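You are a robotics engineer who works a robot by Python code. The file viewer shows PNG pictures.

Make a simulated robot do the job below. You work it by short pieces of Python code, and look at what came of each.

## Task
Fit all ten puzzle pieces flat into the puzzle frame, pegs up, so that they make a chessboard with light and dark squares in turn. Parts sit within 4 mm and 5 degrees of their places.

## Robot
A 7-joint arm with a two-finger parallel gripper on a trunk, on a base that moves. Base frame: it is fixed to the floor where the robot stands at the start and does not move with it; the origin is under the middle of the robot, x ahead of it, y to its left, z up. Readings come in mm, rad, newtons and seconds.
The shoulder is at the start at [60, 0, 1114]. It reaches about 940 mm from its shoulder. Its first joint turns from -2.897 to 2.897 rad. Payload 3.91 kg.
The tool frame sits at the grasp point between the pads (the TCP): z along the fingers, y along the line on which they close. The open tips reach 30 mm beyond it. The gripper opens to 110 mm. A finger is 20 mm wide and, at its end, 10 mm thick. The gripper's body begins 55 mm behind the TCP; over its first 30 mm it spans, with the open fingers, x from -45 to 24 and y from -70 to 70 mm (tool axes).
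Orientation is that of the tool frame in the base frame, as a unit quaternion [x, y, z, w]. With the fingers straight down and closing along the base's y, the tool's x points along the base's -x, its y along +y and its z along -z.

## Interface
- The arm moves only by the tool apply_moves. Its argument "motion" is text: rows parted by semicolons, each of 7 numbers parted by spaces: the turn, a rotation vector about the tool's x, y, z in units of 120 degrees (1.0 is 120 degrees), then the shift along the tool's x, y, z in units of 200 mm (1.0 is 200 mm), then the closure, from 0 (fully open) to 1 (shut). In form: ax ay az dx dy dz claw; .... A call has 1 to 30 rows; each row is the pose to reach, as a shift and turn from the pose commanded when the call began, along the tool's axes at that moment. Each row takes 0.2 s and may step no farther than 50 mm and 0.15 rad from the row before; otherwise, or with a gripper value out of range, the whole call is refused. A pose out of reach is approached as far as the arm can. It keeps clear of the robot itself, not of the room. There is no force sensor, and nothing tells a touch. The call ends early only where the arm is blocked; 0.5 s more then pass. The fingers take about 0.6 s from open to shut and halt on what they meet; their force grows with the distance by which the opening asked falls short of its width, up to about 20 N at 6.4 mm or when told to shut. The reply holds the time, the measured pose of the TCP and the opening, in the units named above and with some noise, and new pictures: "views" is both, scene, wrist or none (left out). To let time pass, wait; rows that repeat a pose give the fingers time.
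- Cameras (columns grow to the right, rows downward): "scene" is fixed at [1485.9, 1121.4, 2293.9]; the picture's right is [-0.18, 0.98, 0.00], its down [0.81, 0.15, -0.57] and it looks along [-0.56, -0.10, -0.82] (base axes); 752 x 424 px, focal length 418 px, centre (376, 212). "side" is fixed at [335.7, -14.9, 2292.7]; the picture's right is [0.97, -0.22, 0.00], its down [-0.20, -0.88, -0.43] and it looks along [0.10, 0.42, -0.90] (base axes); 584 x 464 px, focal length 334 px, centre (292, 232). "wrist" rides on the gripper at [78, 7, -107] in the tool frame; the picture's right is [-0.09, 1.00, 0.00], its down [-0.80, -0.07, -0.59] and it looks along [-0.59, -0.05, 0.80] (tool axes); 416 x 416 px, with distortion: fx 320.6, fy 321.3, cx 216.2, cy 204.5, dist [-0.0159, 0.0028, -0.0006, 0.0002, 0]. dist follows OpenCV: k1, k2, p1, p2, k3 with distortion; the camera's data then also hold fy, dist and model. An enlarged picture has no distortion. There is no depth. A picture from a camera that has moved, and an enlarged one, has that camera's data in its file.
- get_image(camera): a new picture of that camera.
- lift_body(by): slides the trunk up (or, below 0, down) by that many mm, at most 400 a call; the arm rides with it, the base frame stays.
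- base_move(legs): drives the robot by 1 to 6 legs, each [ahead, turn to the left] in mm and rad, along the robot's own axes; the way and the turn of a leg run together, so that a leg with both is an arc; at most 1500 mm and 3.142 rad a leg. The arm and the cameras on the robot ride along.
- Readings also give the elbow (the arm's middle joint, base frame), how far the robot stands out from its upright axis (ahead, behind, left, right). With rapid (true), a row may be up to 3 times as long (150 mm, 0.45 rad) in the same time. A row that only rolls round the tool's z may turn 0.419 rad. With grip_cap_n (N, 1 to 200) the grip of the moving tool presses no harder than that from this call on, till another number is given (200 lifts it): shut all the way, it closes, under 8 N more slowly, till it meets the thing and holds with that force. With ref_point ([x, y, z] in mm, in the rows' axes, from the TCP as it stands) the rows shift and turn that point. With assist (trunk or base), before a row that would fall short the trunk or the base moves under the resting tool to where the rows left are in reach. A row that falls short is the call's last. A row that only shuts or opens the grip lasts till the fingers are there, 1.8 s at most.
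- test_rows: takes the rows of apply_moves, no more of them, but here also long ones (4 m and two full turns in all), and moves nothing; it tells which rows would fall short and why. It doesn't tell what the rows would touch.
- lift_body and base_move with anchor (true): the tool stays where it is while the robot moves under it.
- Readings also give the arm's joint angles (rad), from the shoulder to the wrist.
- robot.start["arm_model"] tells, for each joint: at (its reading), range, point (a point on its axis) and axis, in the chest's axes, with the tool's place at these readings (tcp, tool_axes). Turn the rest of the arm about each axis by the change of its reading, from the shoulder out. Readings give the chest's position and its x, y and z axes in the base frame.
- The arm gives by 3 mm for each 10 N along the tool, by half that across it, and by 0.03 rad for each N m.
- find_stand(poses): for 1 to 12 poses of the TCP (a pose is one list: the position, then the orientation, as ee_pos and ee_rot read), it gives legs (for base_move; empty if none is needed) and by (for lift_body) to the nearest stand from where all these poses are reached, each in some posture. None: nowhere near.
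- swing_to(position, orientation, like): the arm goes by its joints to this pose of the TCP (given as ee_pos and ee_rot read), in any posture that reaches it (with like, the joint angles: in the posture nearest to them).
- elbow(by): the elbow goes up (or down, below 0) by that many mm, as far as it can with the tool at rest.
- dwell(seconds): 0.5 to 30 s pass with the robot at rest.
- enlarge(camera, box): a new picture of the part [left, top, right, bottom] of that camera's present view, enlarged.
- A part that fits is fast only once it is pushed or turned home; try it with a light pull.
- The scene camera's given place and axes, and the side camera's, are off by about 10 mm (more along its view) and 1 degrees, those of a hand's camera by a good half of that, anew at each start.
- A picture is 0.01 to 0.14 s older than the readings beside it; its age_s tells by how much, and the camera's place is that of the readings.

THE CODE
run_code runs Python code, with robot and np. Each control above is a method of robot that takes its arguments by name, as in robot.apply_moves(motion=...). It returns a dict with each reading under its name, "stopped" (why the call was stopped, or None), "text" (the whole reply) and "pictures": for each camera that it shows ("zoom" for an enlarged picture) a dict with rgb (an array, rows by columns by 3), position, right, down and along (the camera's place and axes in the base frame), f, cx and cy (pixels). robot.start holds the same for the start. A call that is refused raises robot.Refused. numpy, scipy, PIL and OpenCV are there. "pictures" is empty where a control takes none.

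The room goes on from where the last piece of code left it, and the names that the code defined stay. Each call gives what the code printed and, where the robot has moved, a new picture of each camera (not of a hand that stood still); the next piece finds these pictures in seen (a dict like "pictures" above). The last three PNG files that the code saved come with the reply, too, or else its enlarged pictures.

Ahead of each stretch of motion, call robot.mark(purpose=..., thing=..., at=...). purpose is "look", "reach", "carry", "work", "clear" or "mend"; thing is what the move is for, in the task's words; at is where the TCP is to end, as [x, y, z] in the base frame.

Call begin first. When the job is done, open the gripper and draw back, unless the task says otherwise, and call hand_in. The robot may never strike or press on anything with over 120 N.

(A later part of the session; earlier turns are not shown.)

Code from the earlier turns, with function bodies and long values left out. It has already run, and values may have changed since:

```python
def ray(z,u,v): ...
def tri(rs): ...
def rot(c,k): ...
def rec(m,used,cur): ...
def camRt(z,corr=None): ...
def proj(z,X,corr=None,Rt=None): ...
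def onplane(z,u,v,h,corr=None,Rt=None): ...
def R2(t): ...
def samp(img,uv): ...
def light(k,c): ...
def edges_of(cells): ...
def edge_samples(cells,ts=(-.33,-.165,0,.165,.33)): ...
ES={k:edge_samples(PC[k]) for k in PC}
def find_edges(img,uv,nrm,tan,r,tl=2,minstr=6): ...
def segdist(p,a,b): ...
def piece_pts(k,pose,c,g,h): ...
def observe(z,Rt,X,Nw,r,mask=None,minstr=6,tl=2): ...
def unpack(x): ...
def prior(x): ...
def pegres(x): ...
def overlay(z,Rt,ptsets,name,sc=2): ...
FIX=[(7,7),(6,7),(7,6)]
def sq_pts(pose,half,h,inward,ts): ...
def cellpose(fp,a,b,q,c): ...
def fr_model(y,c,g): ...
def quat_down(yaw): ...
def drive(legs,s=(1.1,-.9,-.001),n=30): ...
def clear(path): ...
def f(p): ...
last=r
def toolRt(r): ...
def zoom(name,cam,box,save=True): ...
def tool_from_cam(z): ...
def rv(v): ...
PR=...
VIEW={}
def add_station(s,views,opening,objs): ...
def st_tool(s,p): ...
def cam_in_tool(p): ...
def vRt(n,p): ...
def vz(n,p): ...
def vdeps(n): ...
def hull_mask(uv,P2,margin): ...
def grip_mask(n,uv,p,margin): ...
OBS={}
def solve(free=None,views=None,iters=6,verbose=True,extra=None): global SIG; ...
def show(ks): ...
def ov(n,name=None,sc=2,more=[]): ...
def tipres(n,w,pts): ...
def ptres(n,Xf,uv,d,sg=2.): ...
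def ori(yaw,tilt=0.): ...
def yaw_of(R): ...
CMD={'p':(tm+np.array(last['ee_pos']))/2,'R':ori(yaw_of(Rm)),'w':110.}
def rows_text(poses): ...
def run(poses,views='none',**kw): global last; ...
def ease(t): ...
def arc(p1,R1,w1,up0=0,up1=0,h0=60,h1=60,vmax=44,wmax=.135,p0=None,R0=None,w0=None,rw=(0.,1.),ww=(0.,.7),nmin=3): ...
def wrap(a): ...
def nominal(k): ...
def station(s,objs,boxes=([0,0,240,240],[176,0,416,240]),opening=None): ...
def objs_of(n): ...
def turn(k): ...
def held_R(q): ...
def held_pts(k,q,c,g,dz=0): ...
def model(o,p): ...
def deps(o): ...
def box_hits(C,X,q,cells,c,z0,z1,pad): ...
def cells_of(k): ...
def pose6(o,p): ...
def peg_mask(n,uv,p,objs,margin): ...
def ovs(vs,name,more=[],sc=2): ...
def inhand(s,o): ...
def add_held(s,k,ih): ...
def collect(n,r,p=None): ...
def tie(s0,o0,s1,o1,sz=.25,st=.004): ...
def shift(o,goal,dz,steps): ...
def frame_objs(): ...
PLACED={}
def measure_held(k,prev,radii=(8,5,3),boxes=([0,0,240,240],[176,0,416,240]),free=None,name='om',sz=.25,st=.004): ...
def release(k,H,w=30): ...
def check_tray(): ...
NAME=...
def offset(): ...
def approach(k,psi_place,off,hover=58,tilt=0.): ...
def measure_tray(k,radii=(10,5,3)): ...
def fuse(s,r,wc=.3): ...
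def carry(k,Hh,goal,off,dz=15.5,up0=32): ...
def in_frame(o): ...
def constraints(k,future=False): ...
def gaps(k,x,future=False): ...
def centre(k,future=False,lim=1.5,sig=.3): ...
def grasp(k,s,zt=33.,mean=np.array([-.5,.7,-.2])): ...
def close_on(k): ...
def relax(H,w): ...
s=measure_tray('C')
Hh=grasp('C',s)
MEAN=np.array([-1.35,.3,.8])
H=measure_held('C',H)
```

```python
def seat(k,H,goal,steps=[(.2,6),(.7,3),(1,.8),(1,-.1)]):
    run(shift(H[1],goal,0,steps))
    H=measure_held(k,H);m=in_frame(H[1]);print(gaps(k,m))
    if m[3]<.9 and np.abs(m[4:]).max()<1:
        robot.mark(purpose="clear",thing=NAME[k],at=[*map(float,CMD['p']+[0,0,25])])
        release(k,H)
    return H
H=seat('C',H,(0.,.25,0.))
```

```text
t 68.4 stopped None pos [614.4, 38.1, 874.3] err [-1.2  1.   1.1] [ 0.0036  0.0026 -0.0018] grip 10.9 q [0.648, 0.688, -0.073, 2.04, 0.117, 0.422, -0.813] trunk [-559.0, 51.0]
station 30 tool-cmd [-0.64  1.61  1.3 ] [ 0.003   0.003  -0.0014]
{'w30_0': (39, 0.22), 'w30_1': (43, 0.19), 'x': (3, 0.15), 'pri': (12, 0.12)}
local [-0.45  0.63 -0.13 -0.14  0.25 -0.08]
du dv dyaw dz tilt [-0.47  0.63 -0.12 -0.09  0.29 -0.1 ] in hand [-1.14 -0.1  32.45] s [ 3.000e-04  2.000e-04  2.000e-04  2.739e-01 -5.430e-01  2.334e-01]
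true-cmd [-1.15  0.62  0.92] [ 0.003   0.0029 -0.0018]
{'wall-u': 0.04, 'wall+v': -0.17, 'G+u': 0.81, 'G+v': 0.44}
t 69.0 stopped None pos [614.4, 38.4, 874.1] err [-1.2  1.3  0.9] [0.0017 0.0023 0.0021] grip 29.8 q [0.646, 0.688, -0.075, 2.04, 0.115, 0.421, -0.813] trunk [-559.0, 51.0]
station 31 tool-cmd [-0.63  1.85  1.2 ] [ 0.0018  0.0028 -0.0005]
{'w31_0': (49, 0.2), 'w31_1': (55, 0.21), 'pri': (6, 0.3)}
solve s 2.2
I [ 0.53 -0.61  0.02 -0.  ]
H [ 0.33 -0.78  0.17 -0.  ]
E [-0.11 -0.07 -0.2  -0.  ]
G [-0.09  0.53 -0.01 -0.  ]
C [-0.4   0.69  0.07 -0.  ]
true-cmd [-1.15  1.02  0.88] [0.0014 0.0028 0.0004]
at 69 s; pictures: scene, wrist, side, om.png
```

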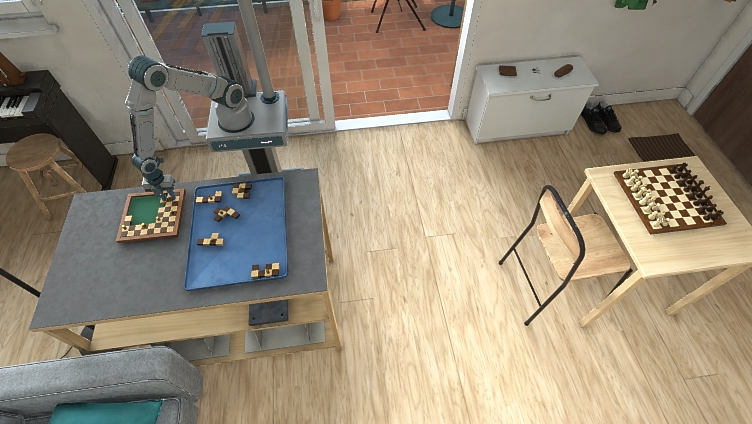

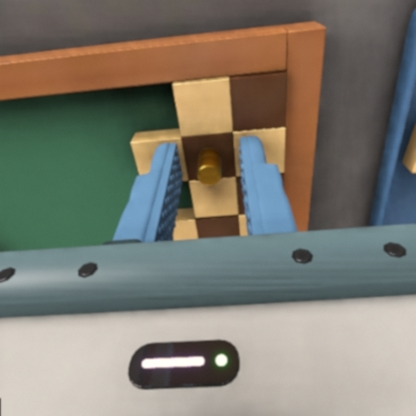

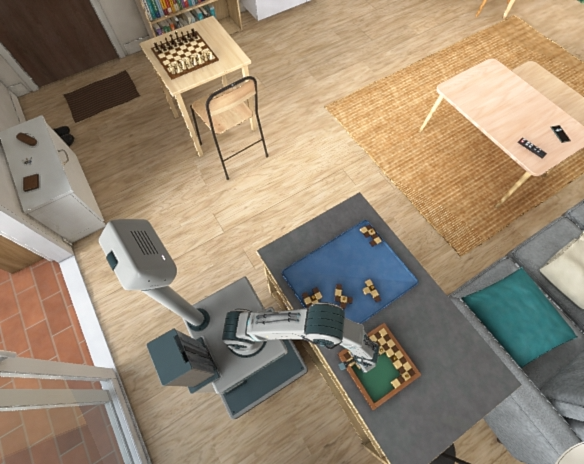

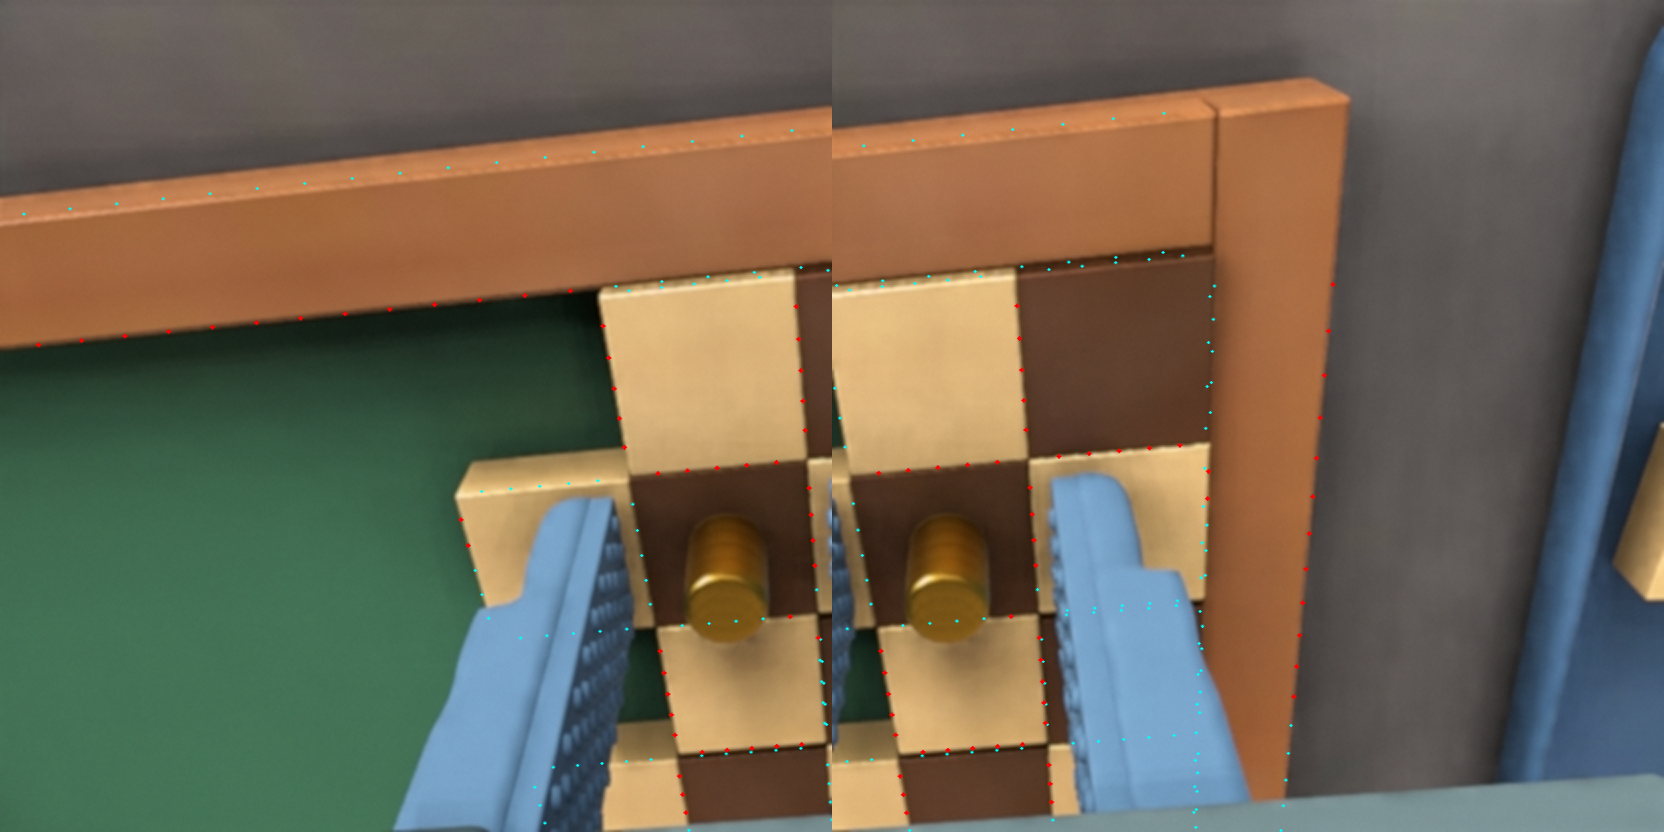

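```python
check_tray()
approach('B',0,np.array([-.7,.8,.3]))
s=measure_tray('B')
```

```text
{'A': (43, [-0.09, 0.04, 0.0], 0.14), 'B': (58, [-0.02, -0.0, -0.0], 0.08), 'D': (53, [0.15, 0.14, 0.0], 0.27), 'F': (50, [-0.04, 0.02, 0.0], 0.18), 'J': (64, [0.04, 0.03, 0.0], 0.3)}
12 11.6610174282149 every row is in reach
t 71.9 stopped None pos [506.9, 319.8, 894.1] err [-1.1  0.1  0.9] [-0.0038 -0.0024  0.0028] grip 29.8 q [-0.124, 0.487, -0.094, 2.445, 0.19, 0.213, -0.045] trunk [-559.0, 51.0]
station 32 tool-cmd [ 0.97  0.19 -0.46] [-0.002  -0.0035  0.0037]
{'w32_0': (79, 0.22), 'w32_1': (47, 0.25), 'pri': (6, 0.57)}
s [ 2.000e-04  2.000e-04 -6.000e-04  2.899e-01  5.759e-01  3.083e-01] true-cmd [-0.88  0.56  0.16] [-0.0031 -0.0027  0.0038] peg in tool [-0.15  0.31 57.79]
at 72 s; pictures: scene, wrist, side, om.png
```

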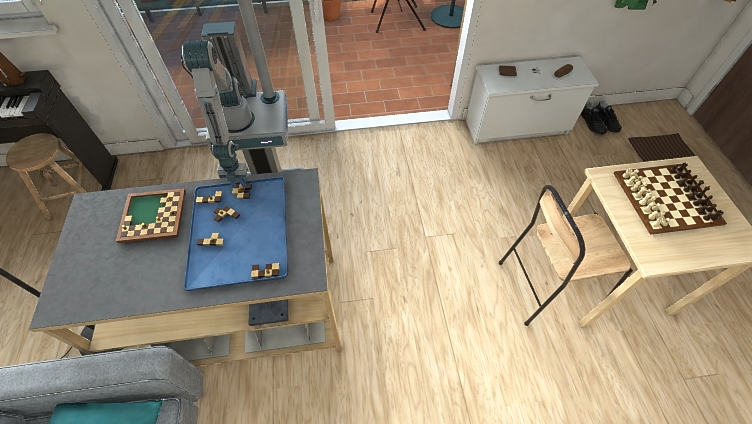

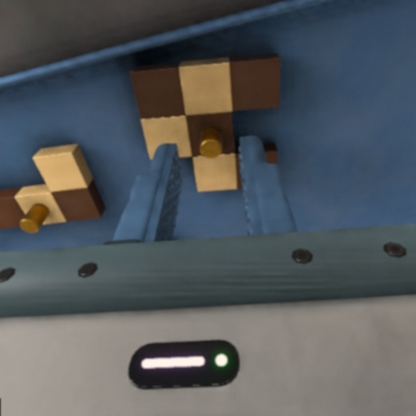

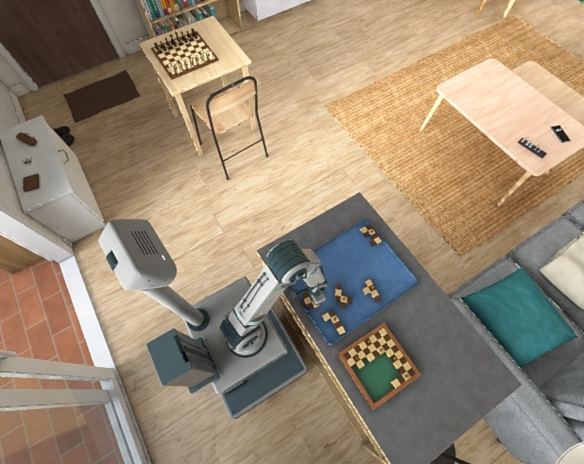

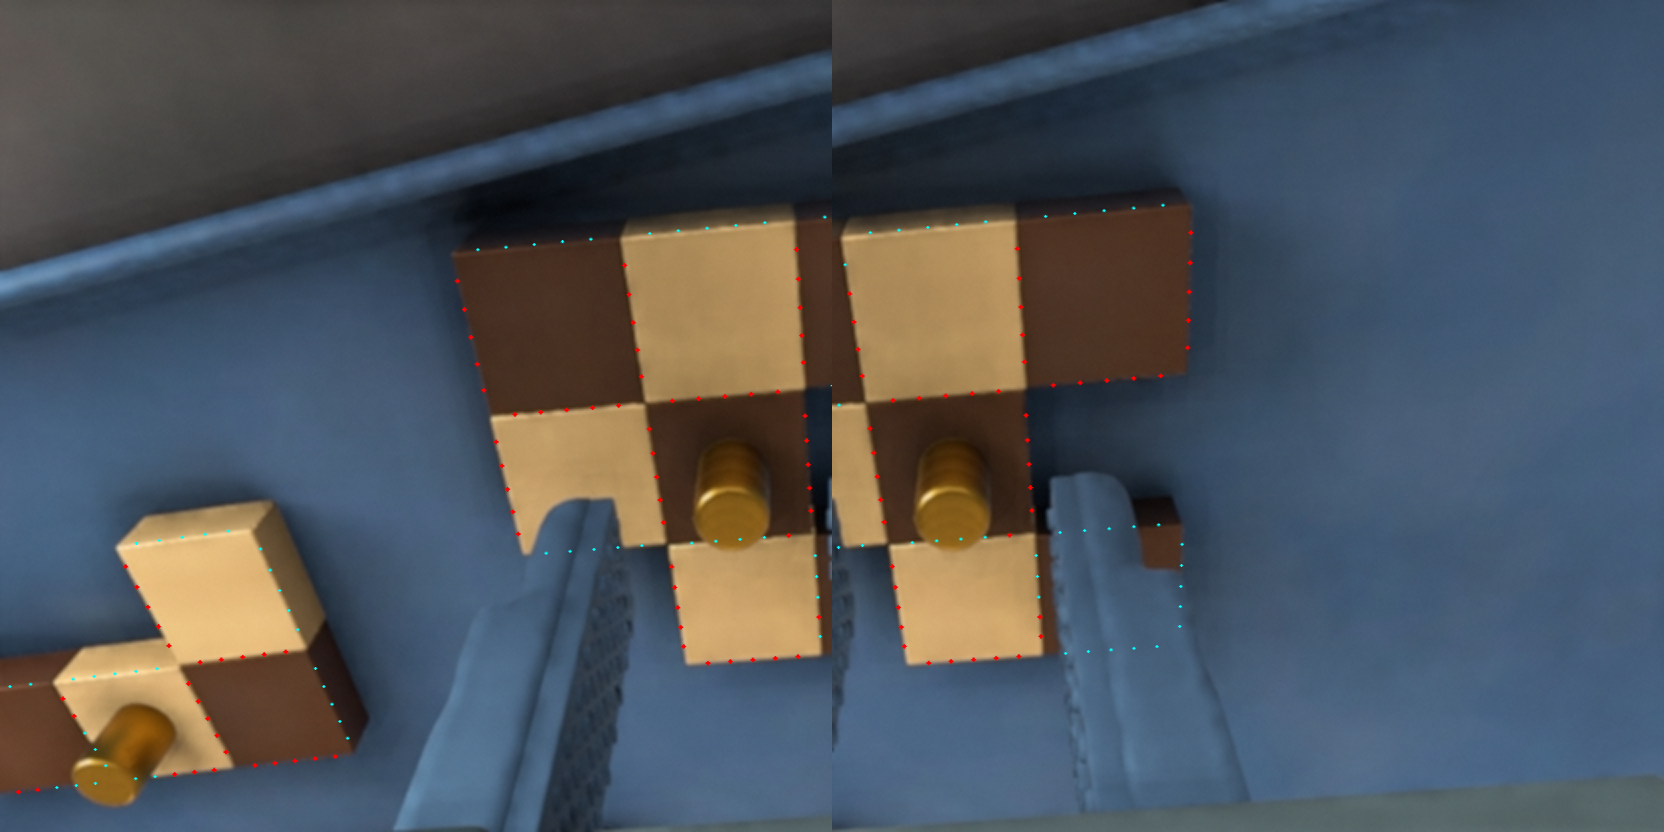

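```python
Hh=grasp('B',s,mean=np.array([-.8,.8,.5]))
print(centre('B'),gaps('B',centre('B')))
MEAN=np.array([-1.1,.45,.8])
if 8<last['grip_width']<14:
    carry('B',Hh,np.array([-.3,-.6,0]),MEAN,dz=14)
    H=measure_held('B',Hh);print(gaps('B',in_frame(H[1])))
```

```text
t 73.0 stopped None pos [506.7, 321.5, 868.4] err [-1.5  1.7  0.2] [-0.004  -0.0004  0.0028] grip 29.8 q [-0.098, 0.565, -0.059, 2.438, 0.204, 0.14, -0.054] trunk [-559.0, 51.0]
t 73.6 stopped None pos [506.7, 321.6, 868.5] err [-1.5  1.8  0.3] [-0.004  -0.0004  0.0028] grip 10.7 q [-0.096, 0.565, -0.059, 2.438, 0.204, 0.141, -0.054] trunk [-559.0, 51.0]
station 33 tool-cmd [-1.56  2.21 -0.67] [-0.0025 -0.0021  0.0022]
{'w33_0': (44, 0.24), 'w33_1': (26, 0.2), 'pri': (9, 0.16)}
moved by grip [-0.147  0.861  0.002] in hand [-0.68 -0.08 32.67]
[-0.07748675 -0.03772444  0.21593766] {'wall-u': 0.31, 'C+v': 1.15, 'C+u': 0.29, 'G+u': 0.51, 'C-u': 0.67}
14 every row is in reach
t 76.8 stopped None pos [629.8, -12.6, 887.9] err [-2.7  0.4  0.2] [ 0.0006 -0.0039  0.0017] grip 10.9 q [0.71, 0.707, -0.106, 1.923, 0.147, 0.517, -0.927] trunk [-559.0, 51.0]
station 34 tool-cmd [-1.55 -0.42 -0.61] [ 0.001  -0.0035  0.0025]
{'w34_0': (70, 0.26), 'w34_1': (114, 0.24), 'x': (3, 0.17), 'pri': (12, 0.17)}
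local [-2.02 -0.34  0.03 13.69  0.1  -0.21]
du dv dyaw dz tilt [-2.01 -0.37  0.02 13.64  0.11 -0.22] in hand [-0.68 -0.1  32.69] s [ 4.000e-04  3.000e-04 -0.000e+00  4.472e-01  8.790e-02 -4.630e-01]
true-cmd [-2.83  0.05  0.42] [ 0.0003 -0.0035  0.0021]
{'wall-u': -1.49, 'C+v': 1.5, 'C+u': 2.14, 'G+u': 2.45, 'C-u': -1.14}
at 77 s; pictures: scene, wrist, side, om.png
```

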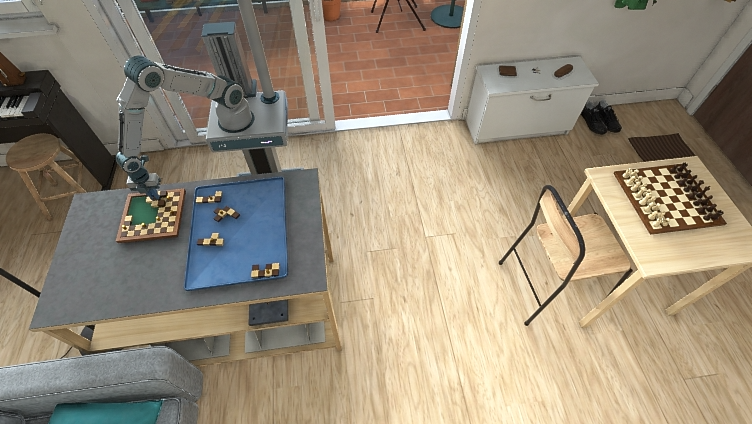

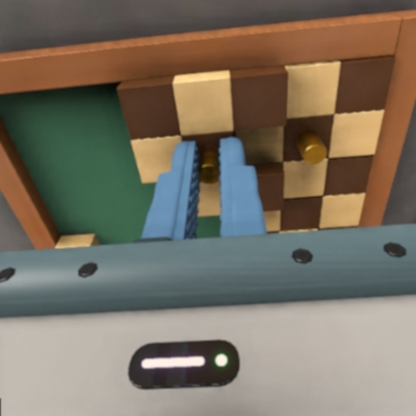

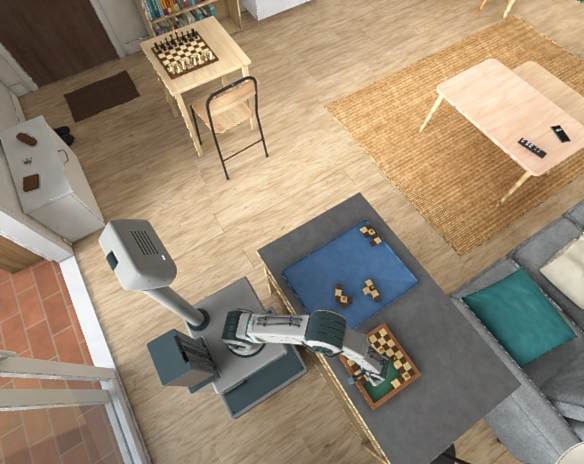

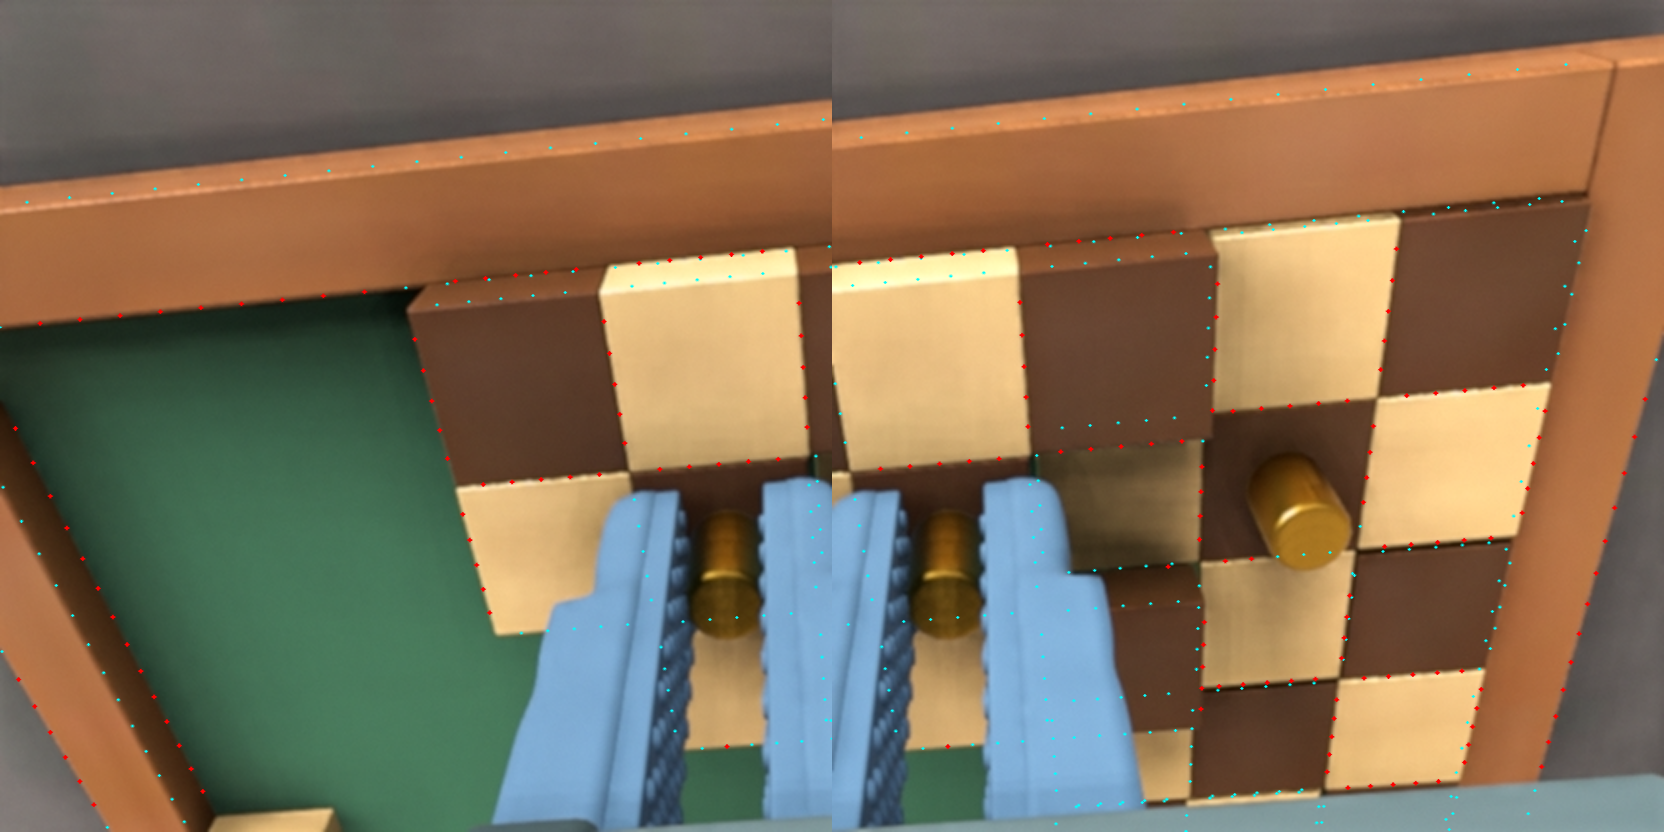

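```python
goal=np.array([-.22,-.6,.12])+relax(H,.75);print(goal)
r=run(shift(H[1],goal,0,[(.8,13.),(1,12.2),(1,12.0)]))
H=measure_held('B',H);print(gaps('B',in_frame(H[1])))
```

```text
[-1.54662238 -0.48021598  0.16864559]
t 77.8 stopped None pos [631.2, -11.4, 886.4] err [-1.8  1.5  0.3] [ 0.0006 -0.0039 -0.0008] grip 10.9 q [0.705, 0.71, -0.106, 1.918, 0.147, 0.518, -0.922] trunk [-559.0, 51.0]
station 35 tool-cmd [-0.68  2.02  1.75] [-0.001  -0.0043 -0.0027]
{'w35_0': (69, 0.15), 'w35_1': (117, 0.23), 'x': (3, 0.13), 'pri': (12, 0.17)}
local [ 3.400e-01  4.200e-01  3.000e-02  1.313e+01  1.000e-02 -2.400e-01]
du dv dyaw dz tilt [ 3.400e-01  4.200e-01  2.000e-02  1.313e+01  1.000e-02 -2.500e-01] in hand [-0.55 -0.07 32.58] s [ 4.000e-04 -1.000e-04 -2.000e-04 -2.076e-01 -2.445e-01 -6.364e-01]
true-cmd [-1.22  1.55  1.4 ] [-0.0006 -0.0044 -0.0015]
{'wall-u': 0.87, 'C+v': 0.72, 'C+u': -0.22, 'G+u': 0.11, 'C-u': 1.23}
at 78 s; pictures: scene, wrist, side, om.png
```

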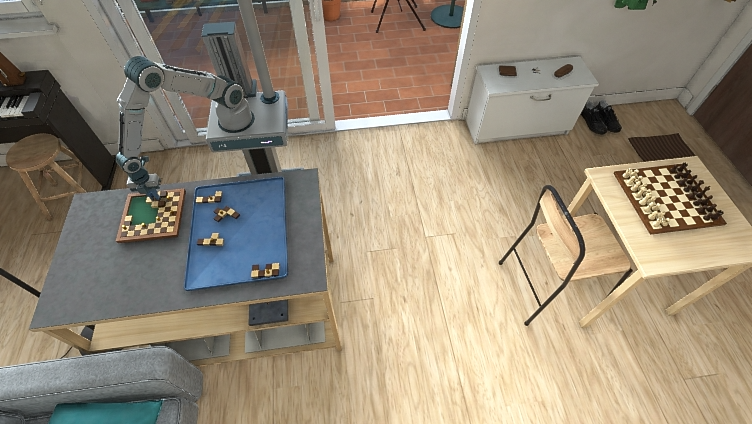

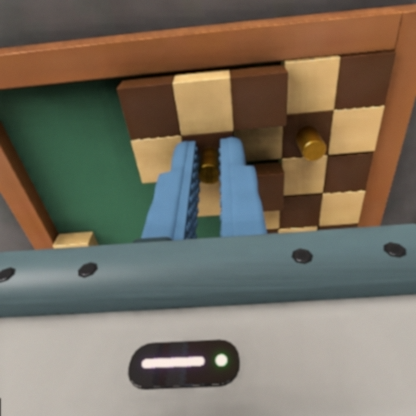

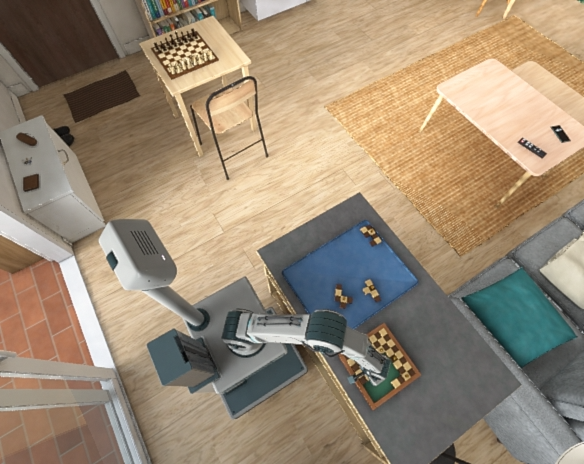

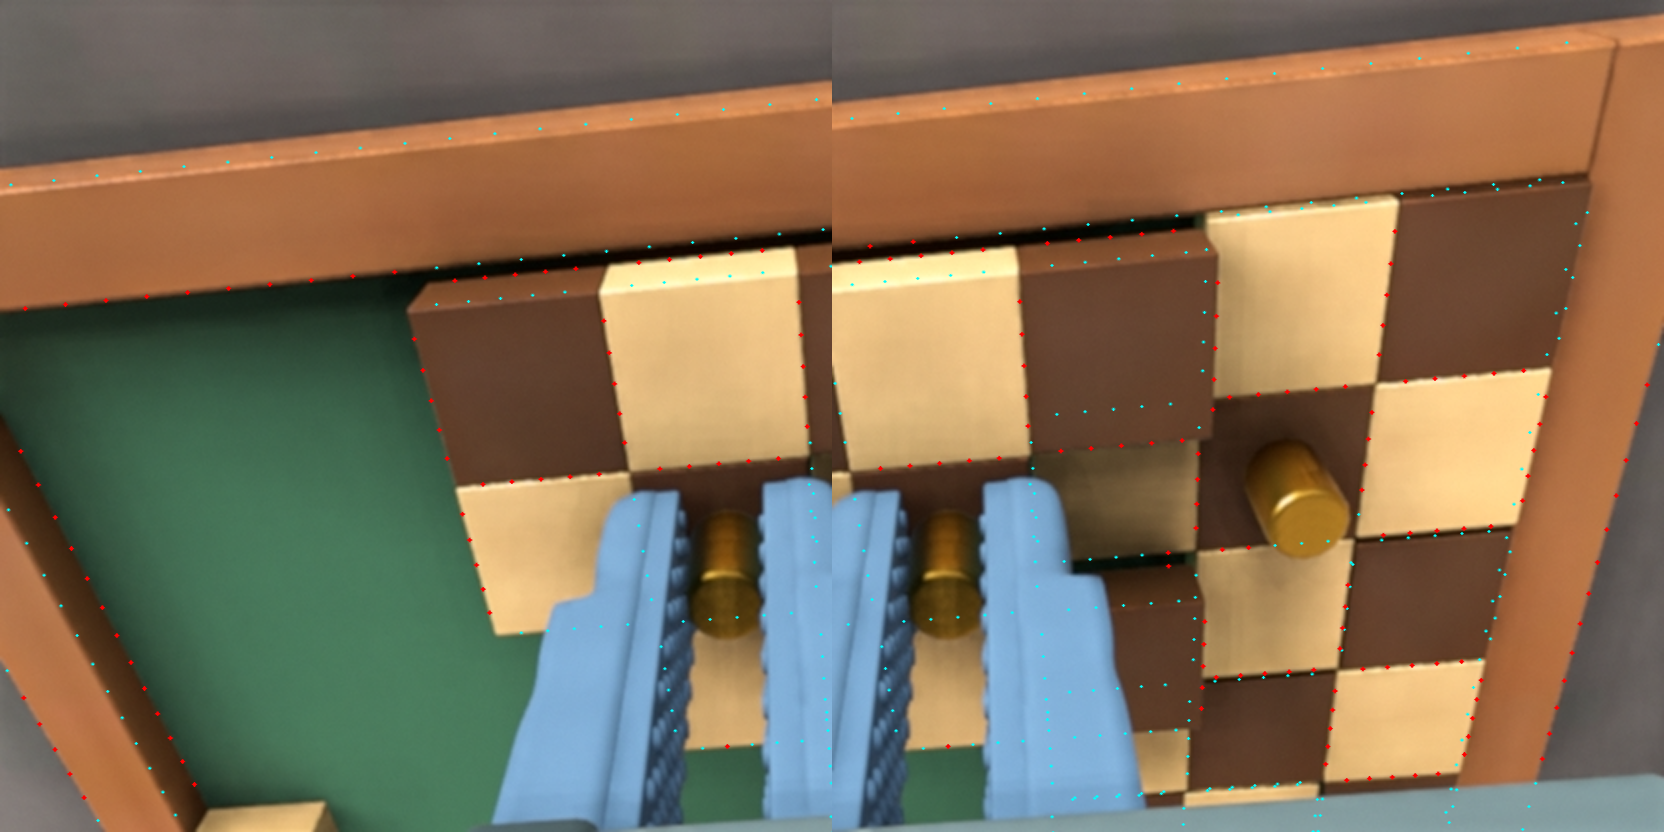

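```python
goal=np.array([-.35,-.4,.08])+relax(H,.5);print(goal)
r=run(shift(H[1],goal,0,[(1,12.1),(1,9.7)]))
H=measure_held('B',H);print(gaps('B',in_frame(H[1])))
```

```text
[-0.23677262  0.14005957  0.00815676]
t 78.5 stopped None pos [632.0, -11.5, 883.4] err [-0.6  1.9  0.8] [ 0.0006 -0.0039 -0.0006] grip 10.9 q [0.71, 0.719, -0.105, 1.918, 0.148, 0.511, -0.925] trunk [-559.0, 51.0]
station 36 tool-cmd [-1.48  0.79 -0.7 ] [ 0.0005 -0.0029 -0.0017]
{'w36_0': (58, 0.18), 'w36_1': (96, 0.24), 'x': (3, 0.17), 'pri': (12, 0.12)}
local [-0.27 -0.46  0.01  9.13  0.1  -0.2 ]
du dv dyaw dz tilt [-0.28 -0.46  0.    9.15  0.14 -0.2 ] in hand [-0.54 -0.05 32.44] s [ 5.000e-04 -1.000e-04 -0.000e+00  3.589e-01 -5.080e-01 -3.420e-01]
true-cmd [-1.01  0.96  0.68] [ 0.0001 -0.0037 -0.0011]
{'wall-u': 0.25, 'C+v': 1.6, 'C+u': 0.39, 'G+u': 0.72, 'C-u': 0.62}
at 79 s; pictures: scene, wrist, side, om.png
```

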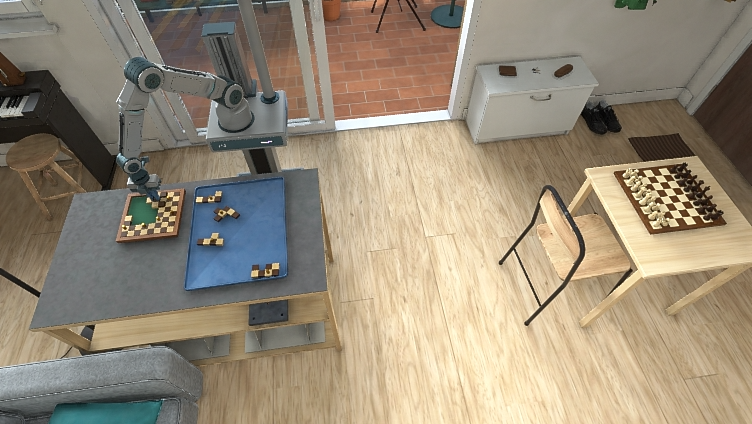

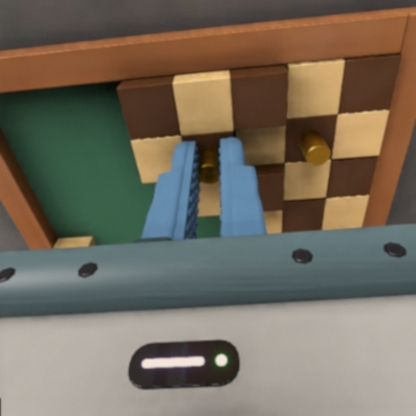

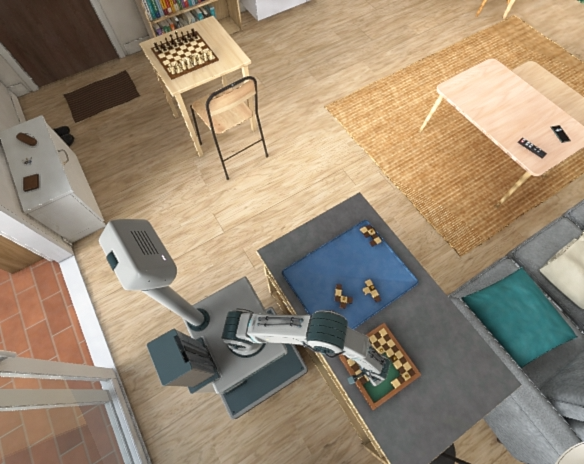

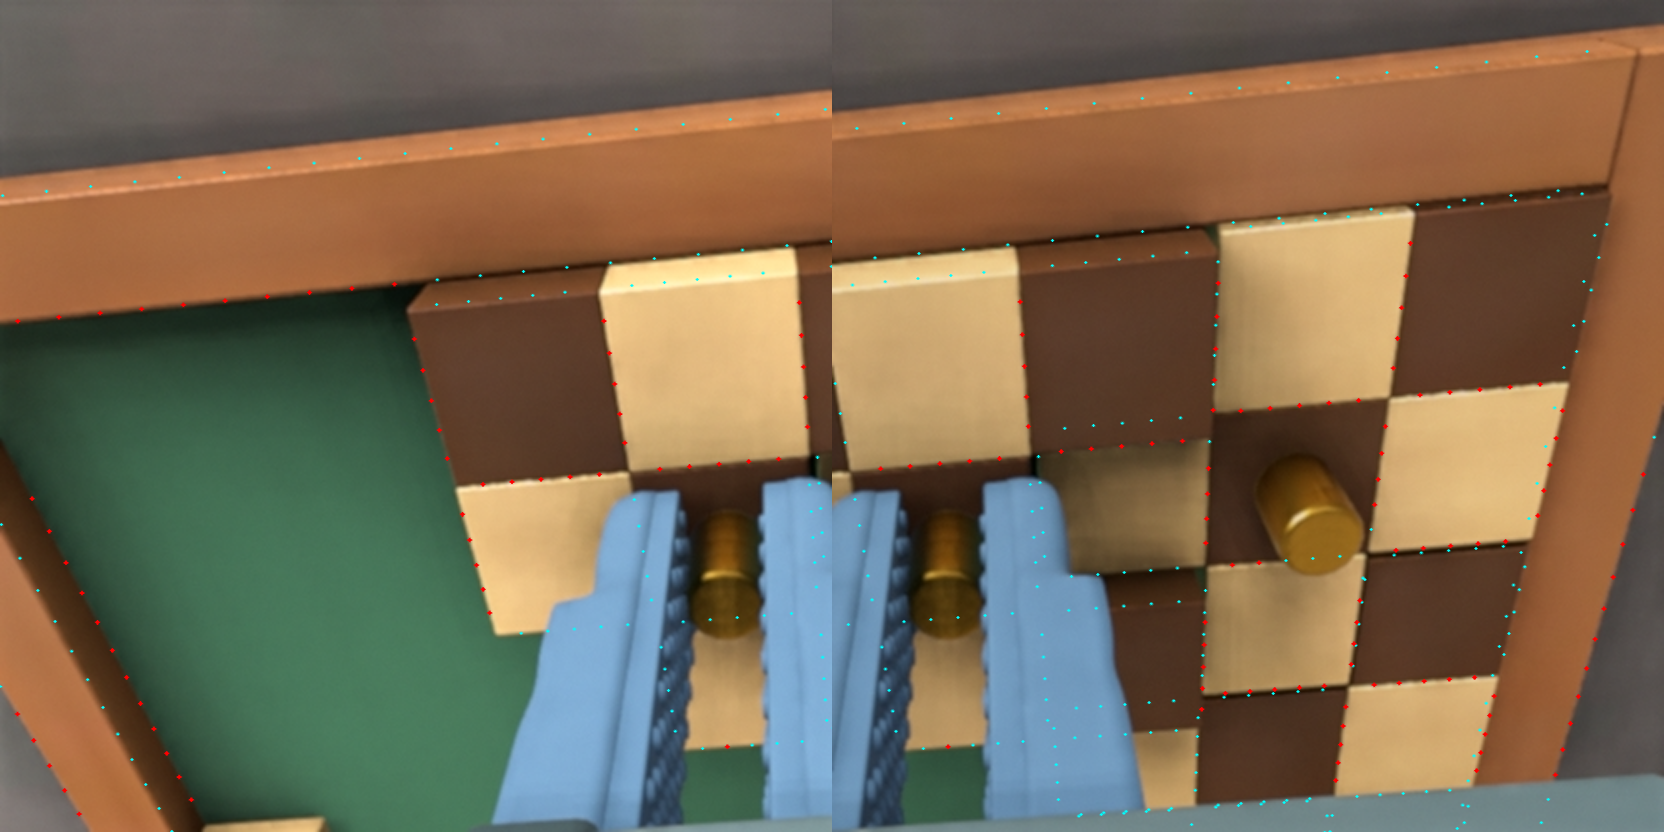

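```python
r=run(shift(H[1],(.1,0,0.05),0,[(1,8.8),(1,6.)]))
H=measure_held('B',H);m=in_frame(H[1]);print(gaps('B',m))
if m[3]<7.6 and np.abs(m[4:]).max()<.8:
    H=seat('B',H,(-.35,.75,0.),[(.7,3.2),(1,.9),(1,-.1)])
```

```text
t 79.2 stopped None pos [631.3, -11.9, 879.8] err [-1.5  0.9  0.3] [ 0.0006 -0.0039 -0.0014] grip 10.9 q [0.71, 0.726, -0.103, 1.916, 0.148, 0.504, -0.925] trunk [-559.0, 51.0]
station 37 tool-cmd [-0.97  0.3   1.  ] [ 0.0019 -0.0032 -0.0023]
{'w37_0': (55, 0.17), 'w37_1': (95, 0.23), 'x': (3, 0.27), 'pri': (12, 0.11)}
local [-0.01 -0.45  0.12  6.54  0.21 -0.21]
du dv dyaw dz tilt [-0.05 -0.44  0.14  6.61  0.31 -0.2 ] in hand [-4.400e-01  2.000e-02  3.224e+01] s [ 9.000e-04 -2.000e-04 -1.000e-04 -2.965e-01 -3.616e-01 -5.231e-01]
true-cmd [-0.92  0.46  1.05] [ 0.0005 -0.004  -0.0017]
{'wall-u': 0.39, 'C+v': 1.51, 'C+u': 0.19, 'G+u': 0.51, 'C-u': 0.77}
t 80.1 stopped None pos [631.9, -11.8, 874.0] err [-0.2 -0.   1.2] [ 0.0006 -0.0039  0.001 ] grip 10.9 q [0.712, 0.737, -0.101, 1.918, 0.15, 0.49, -0.925] trunk [-559.0, 51.0]
station 38 tool-cmd [-1.1   0.17  2.09] [-0.001  -0.0037  0.0017]
{'w38_0': (50, 0.21), 'w38_1': (90, 0.28), 'x': (3, 0.08), 'pri': (12, 0.1)}
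local [-0.9   0.79  0.53  0.49  0.31 -0.17]
du dv dyaw dz tilt [-0.94  0.78  0.52  0.6   0.39 -0.18] in hand [-0.21  0.2  31.96] s [-2.000e-04  3.000e-04  3.000e-04  5.977e-01  3.839e-01  3.170e-02]
true-cmd [-1.16  0.22  1.46] [-0.0001 -0.0035  0.001 ]
{'wall-u': -0.76, 'C+v': 0.01, 'C+u': 1.2, 'G+u': 1.48, 'C-u': -0.4}
t 80.7 stopped None pos [632.0, -11.8, 873.8] err [-0.1 -0.   1. ] [-0.0017 -0.0023  0.001 ] grip 29.8 q [0.71, 0.738, -0.103, 1.918, 0.148, 0.49, -0.923] trunk [-559.0, 51.0]
station 39 tool-cmd [-0.96  0.09  1.96] [-0.0018 -0.0022  0.0017]
{'w39_0': (57, 0.14), 'w39_1': (80, 0.22), 'pri': (6, 0.32)}
solve s 3.1
I [ 0.45 -0.6   0.01  0.  ]
H [ 0.24 -0.82  0.21  0.  ]
E [-0.19 -0.12 -0.19  0.  ]
G [-0.1   0.45  0.    0.  ]
C [-0.38  0.61  0.04  0.  ]
B [-0.61  0.5   0.05  0.  ]
true-cmd [-0.99  0.16  1.23] [-0.0016 -0.0018  0.0008]
at 81 s; pictures: scene, wrist, side, om.png
```

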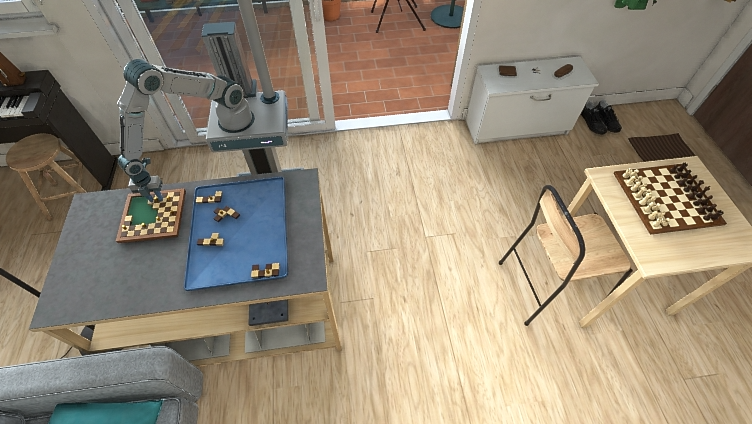

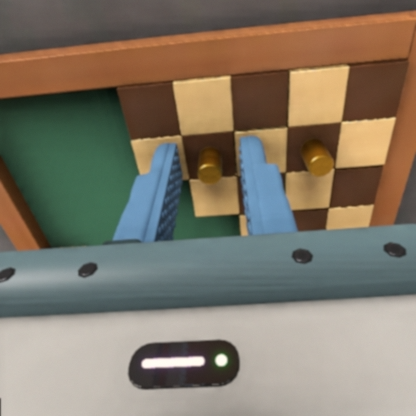

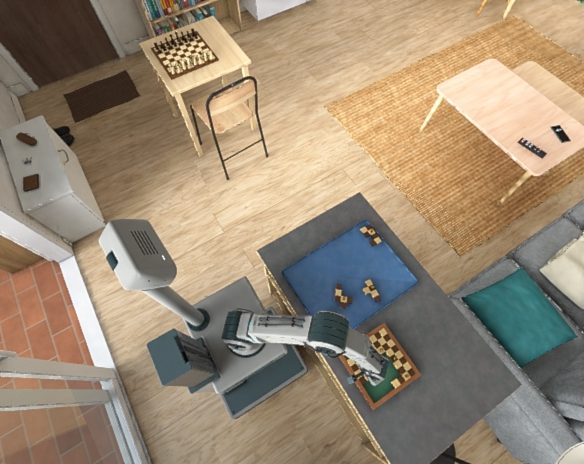

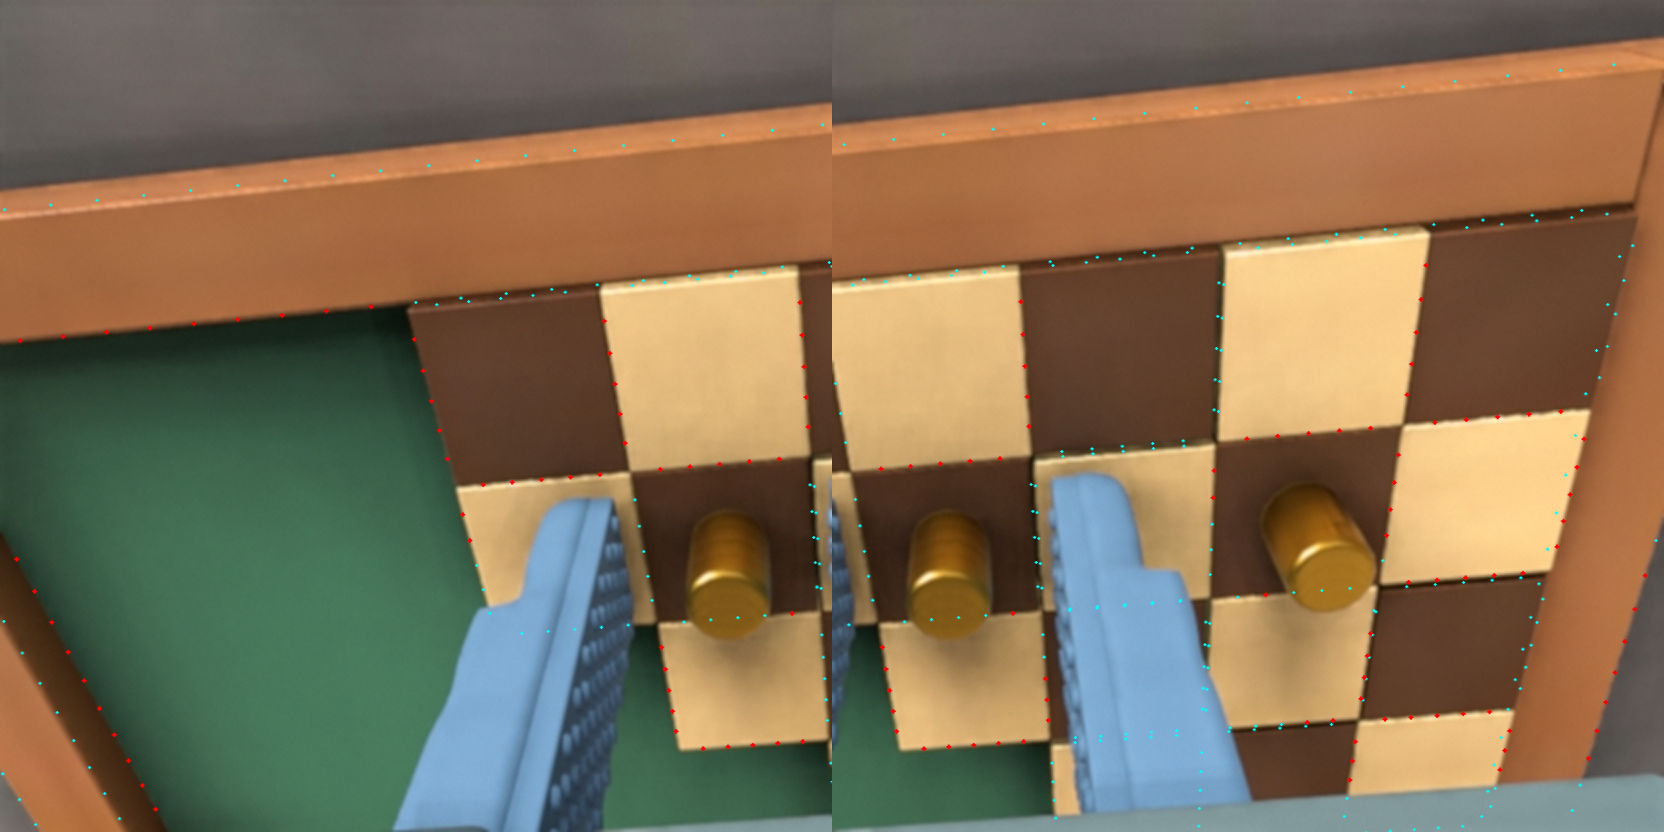

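```python
_collect=collect
def collect(n,r,p=None):
    _collect(n,r,p);p=p or PR;objs=objs_of(n);c=p['c'][0];occ=set(FIX);out=[]
    for o in objs:
        if o[0]=='p':occ|=set(cells_of(o[1]))
    for o,idx,e,nr in OBS[n]:
        if o[0] in'hb':
            X,Nw=model(o,p);dz=p['h'+o[1:]][3]-p['hf'][0];L,N,O=ES[o[1]]
            co_=np.floor(((X+Nw*4)[:,:2]-p['fr'][:2])@R2(p['fr'][2])/c+4).astype(int)
            adj=np.array([tuple(q) in occ for q in co_])|((co_<0)|(co_>7)).any(1)
            lt=np.array([light(o[1],q) for q in np.round(L-N*.25).astype(int)])
            keep=(~adj|(lt&(dz>12.5))) if o[0]=='b' else ((O==0)|lt|~adj|(dz>8))
            kk=keep[idx];idx,e,nr=idx[kk],e[kk],nr[kk]
        if len(idx)>=2: out.append((o,idx,e,nr))
    OBS[n]=out
for n in list(OBS):
    if VIEW[n] not in('sc','sd') and any(o[0]=='h' for o in objs_of(n)): collect(n,3)
solve(iters=3,verbose=False)
for kk,oo in PLACED.items(): print(kk,in_frame(oo)[:3].round(2))
show(['he','c','g','th','fr','wi','wo','hr','hf','hb','fo','dh'])
check_tray()
approach('A',0,np.array([-.9,.8,.4]))
s=measure_tray('A')
```

```text
I [ 0.45 -0.59  0.01]
H [ 0.24 -0.82  0.2 ]
E [-0.19 -0.12 -0.19]
G [-0.07  0.44 -0.  ]
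C [-0.35  0.61  0.03]
B [-0.6   0.5   0.04]
he [-6.0000e-04 -3.2000e-03  3.1000e-03  3.5698e+00  4.7932e+00 -6.5149e+00] +- [0.0008 0.0006 0.0005 0.135  0.3045 0.4639]
c [25.98] +- [0.0174]
g [0.26] +- [0.0149]
th [11.1184] +- [0.1376]
fr [ 6.981441e+02 -3.977000e+00  3.151000e-01] +- [0.172  0.1185 0.0006]
wi [104.2] +- [0.0788]
wo [120.29] +- [0.0834]
hr [839.4] +- [0.497]
hf [841.51] +- [0.4946]
hb [829.99] +- [0.5025]
fo [ 0.03 -0.03] +- [0.1148 0.094 ]
dh [0.21] +- [0.157]
{'A': (43, [-0.05, 0.05, 0.0], 0.13), 'D': (52, [0.19, 0.14, 0.0], 0.26), 'F': (50, [-0.03, 0.03, 0.0], 0.17), 'J': (64, [0.03, 0.02, 0.0], 0.3)}
11 14.688950231269121 every row is in reach
t 83.3 stopped None pos [574.1, 210.7, 894.0] err [-2.   1.3  0.9] [-0.0037 -0.0025  0.0003] grip 29.8 q [0.211, 0.541, -0.112, 2.295, 0.178, 0.311, -0.428] trunk [-559.0, 51.0]
station 40 tool-cmd [-0.18  0.12  1.01] [-0.0017 -0.0005  0.0001]
{'w40_0': (21, 0.14), 'w40_1': (32, 0.23), 'pri': (6, 0.14)}
s [ 1.000e-04 -2.000e-04 -1.000e-04  4.210e-02 -4.225e-01  3.099e-01] true-cmd [-1.33  0.52  0.63] [-0.0027 -0.0017  0.0003] peg in tool [-0.45  0.38 58.21]
at 83 s; pictures: scene, wrist, side, om.png
```

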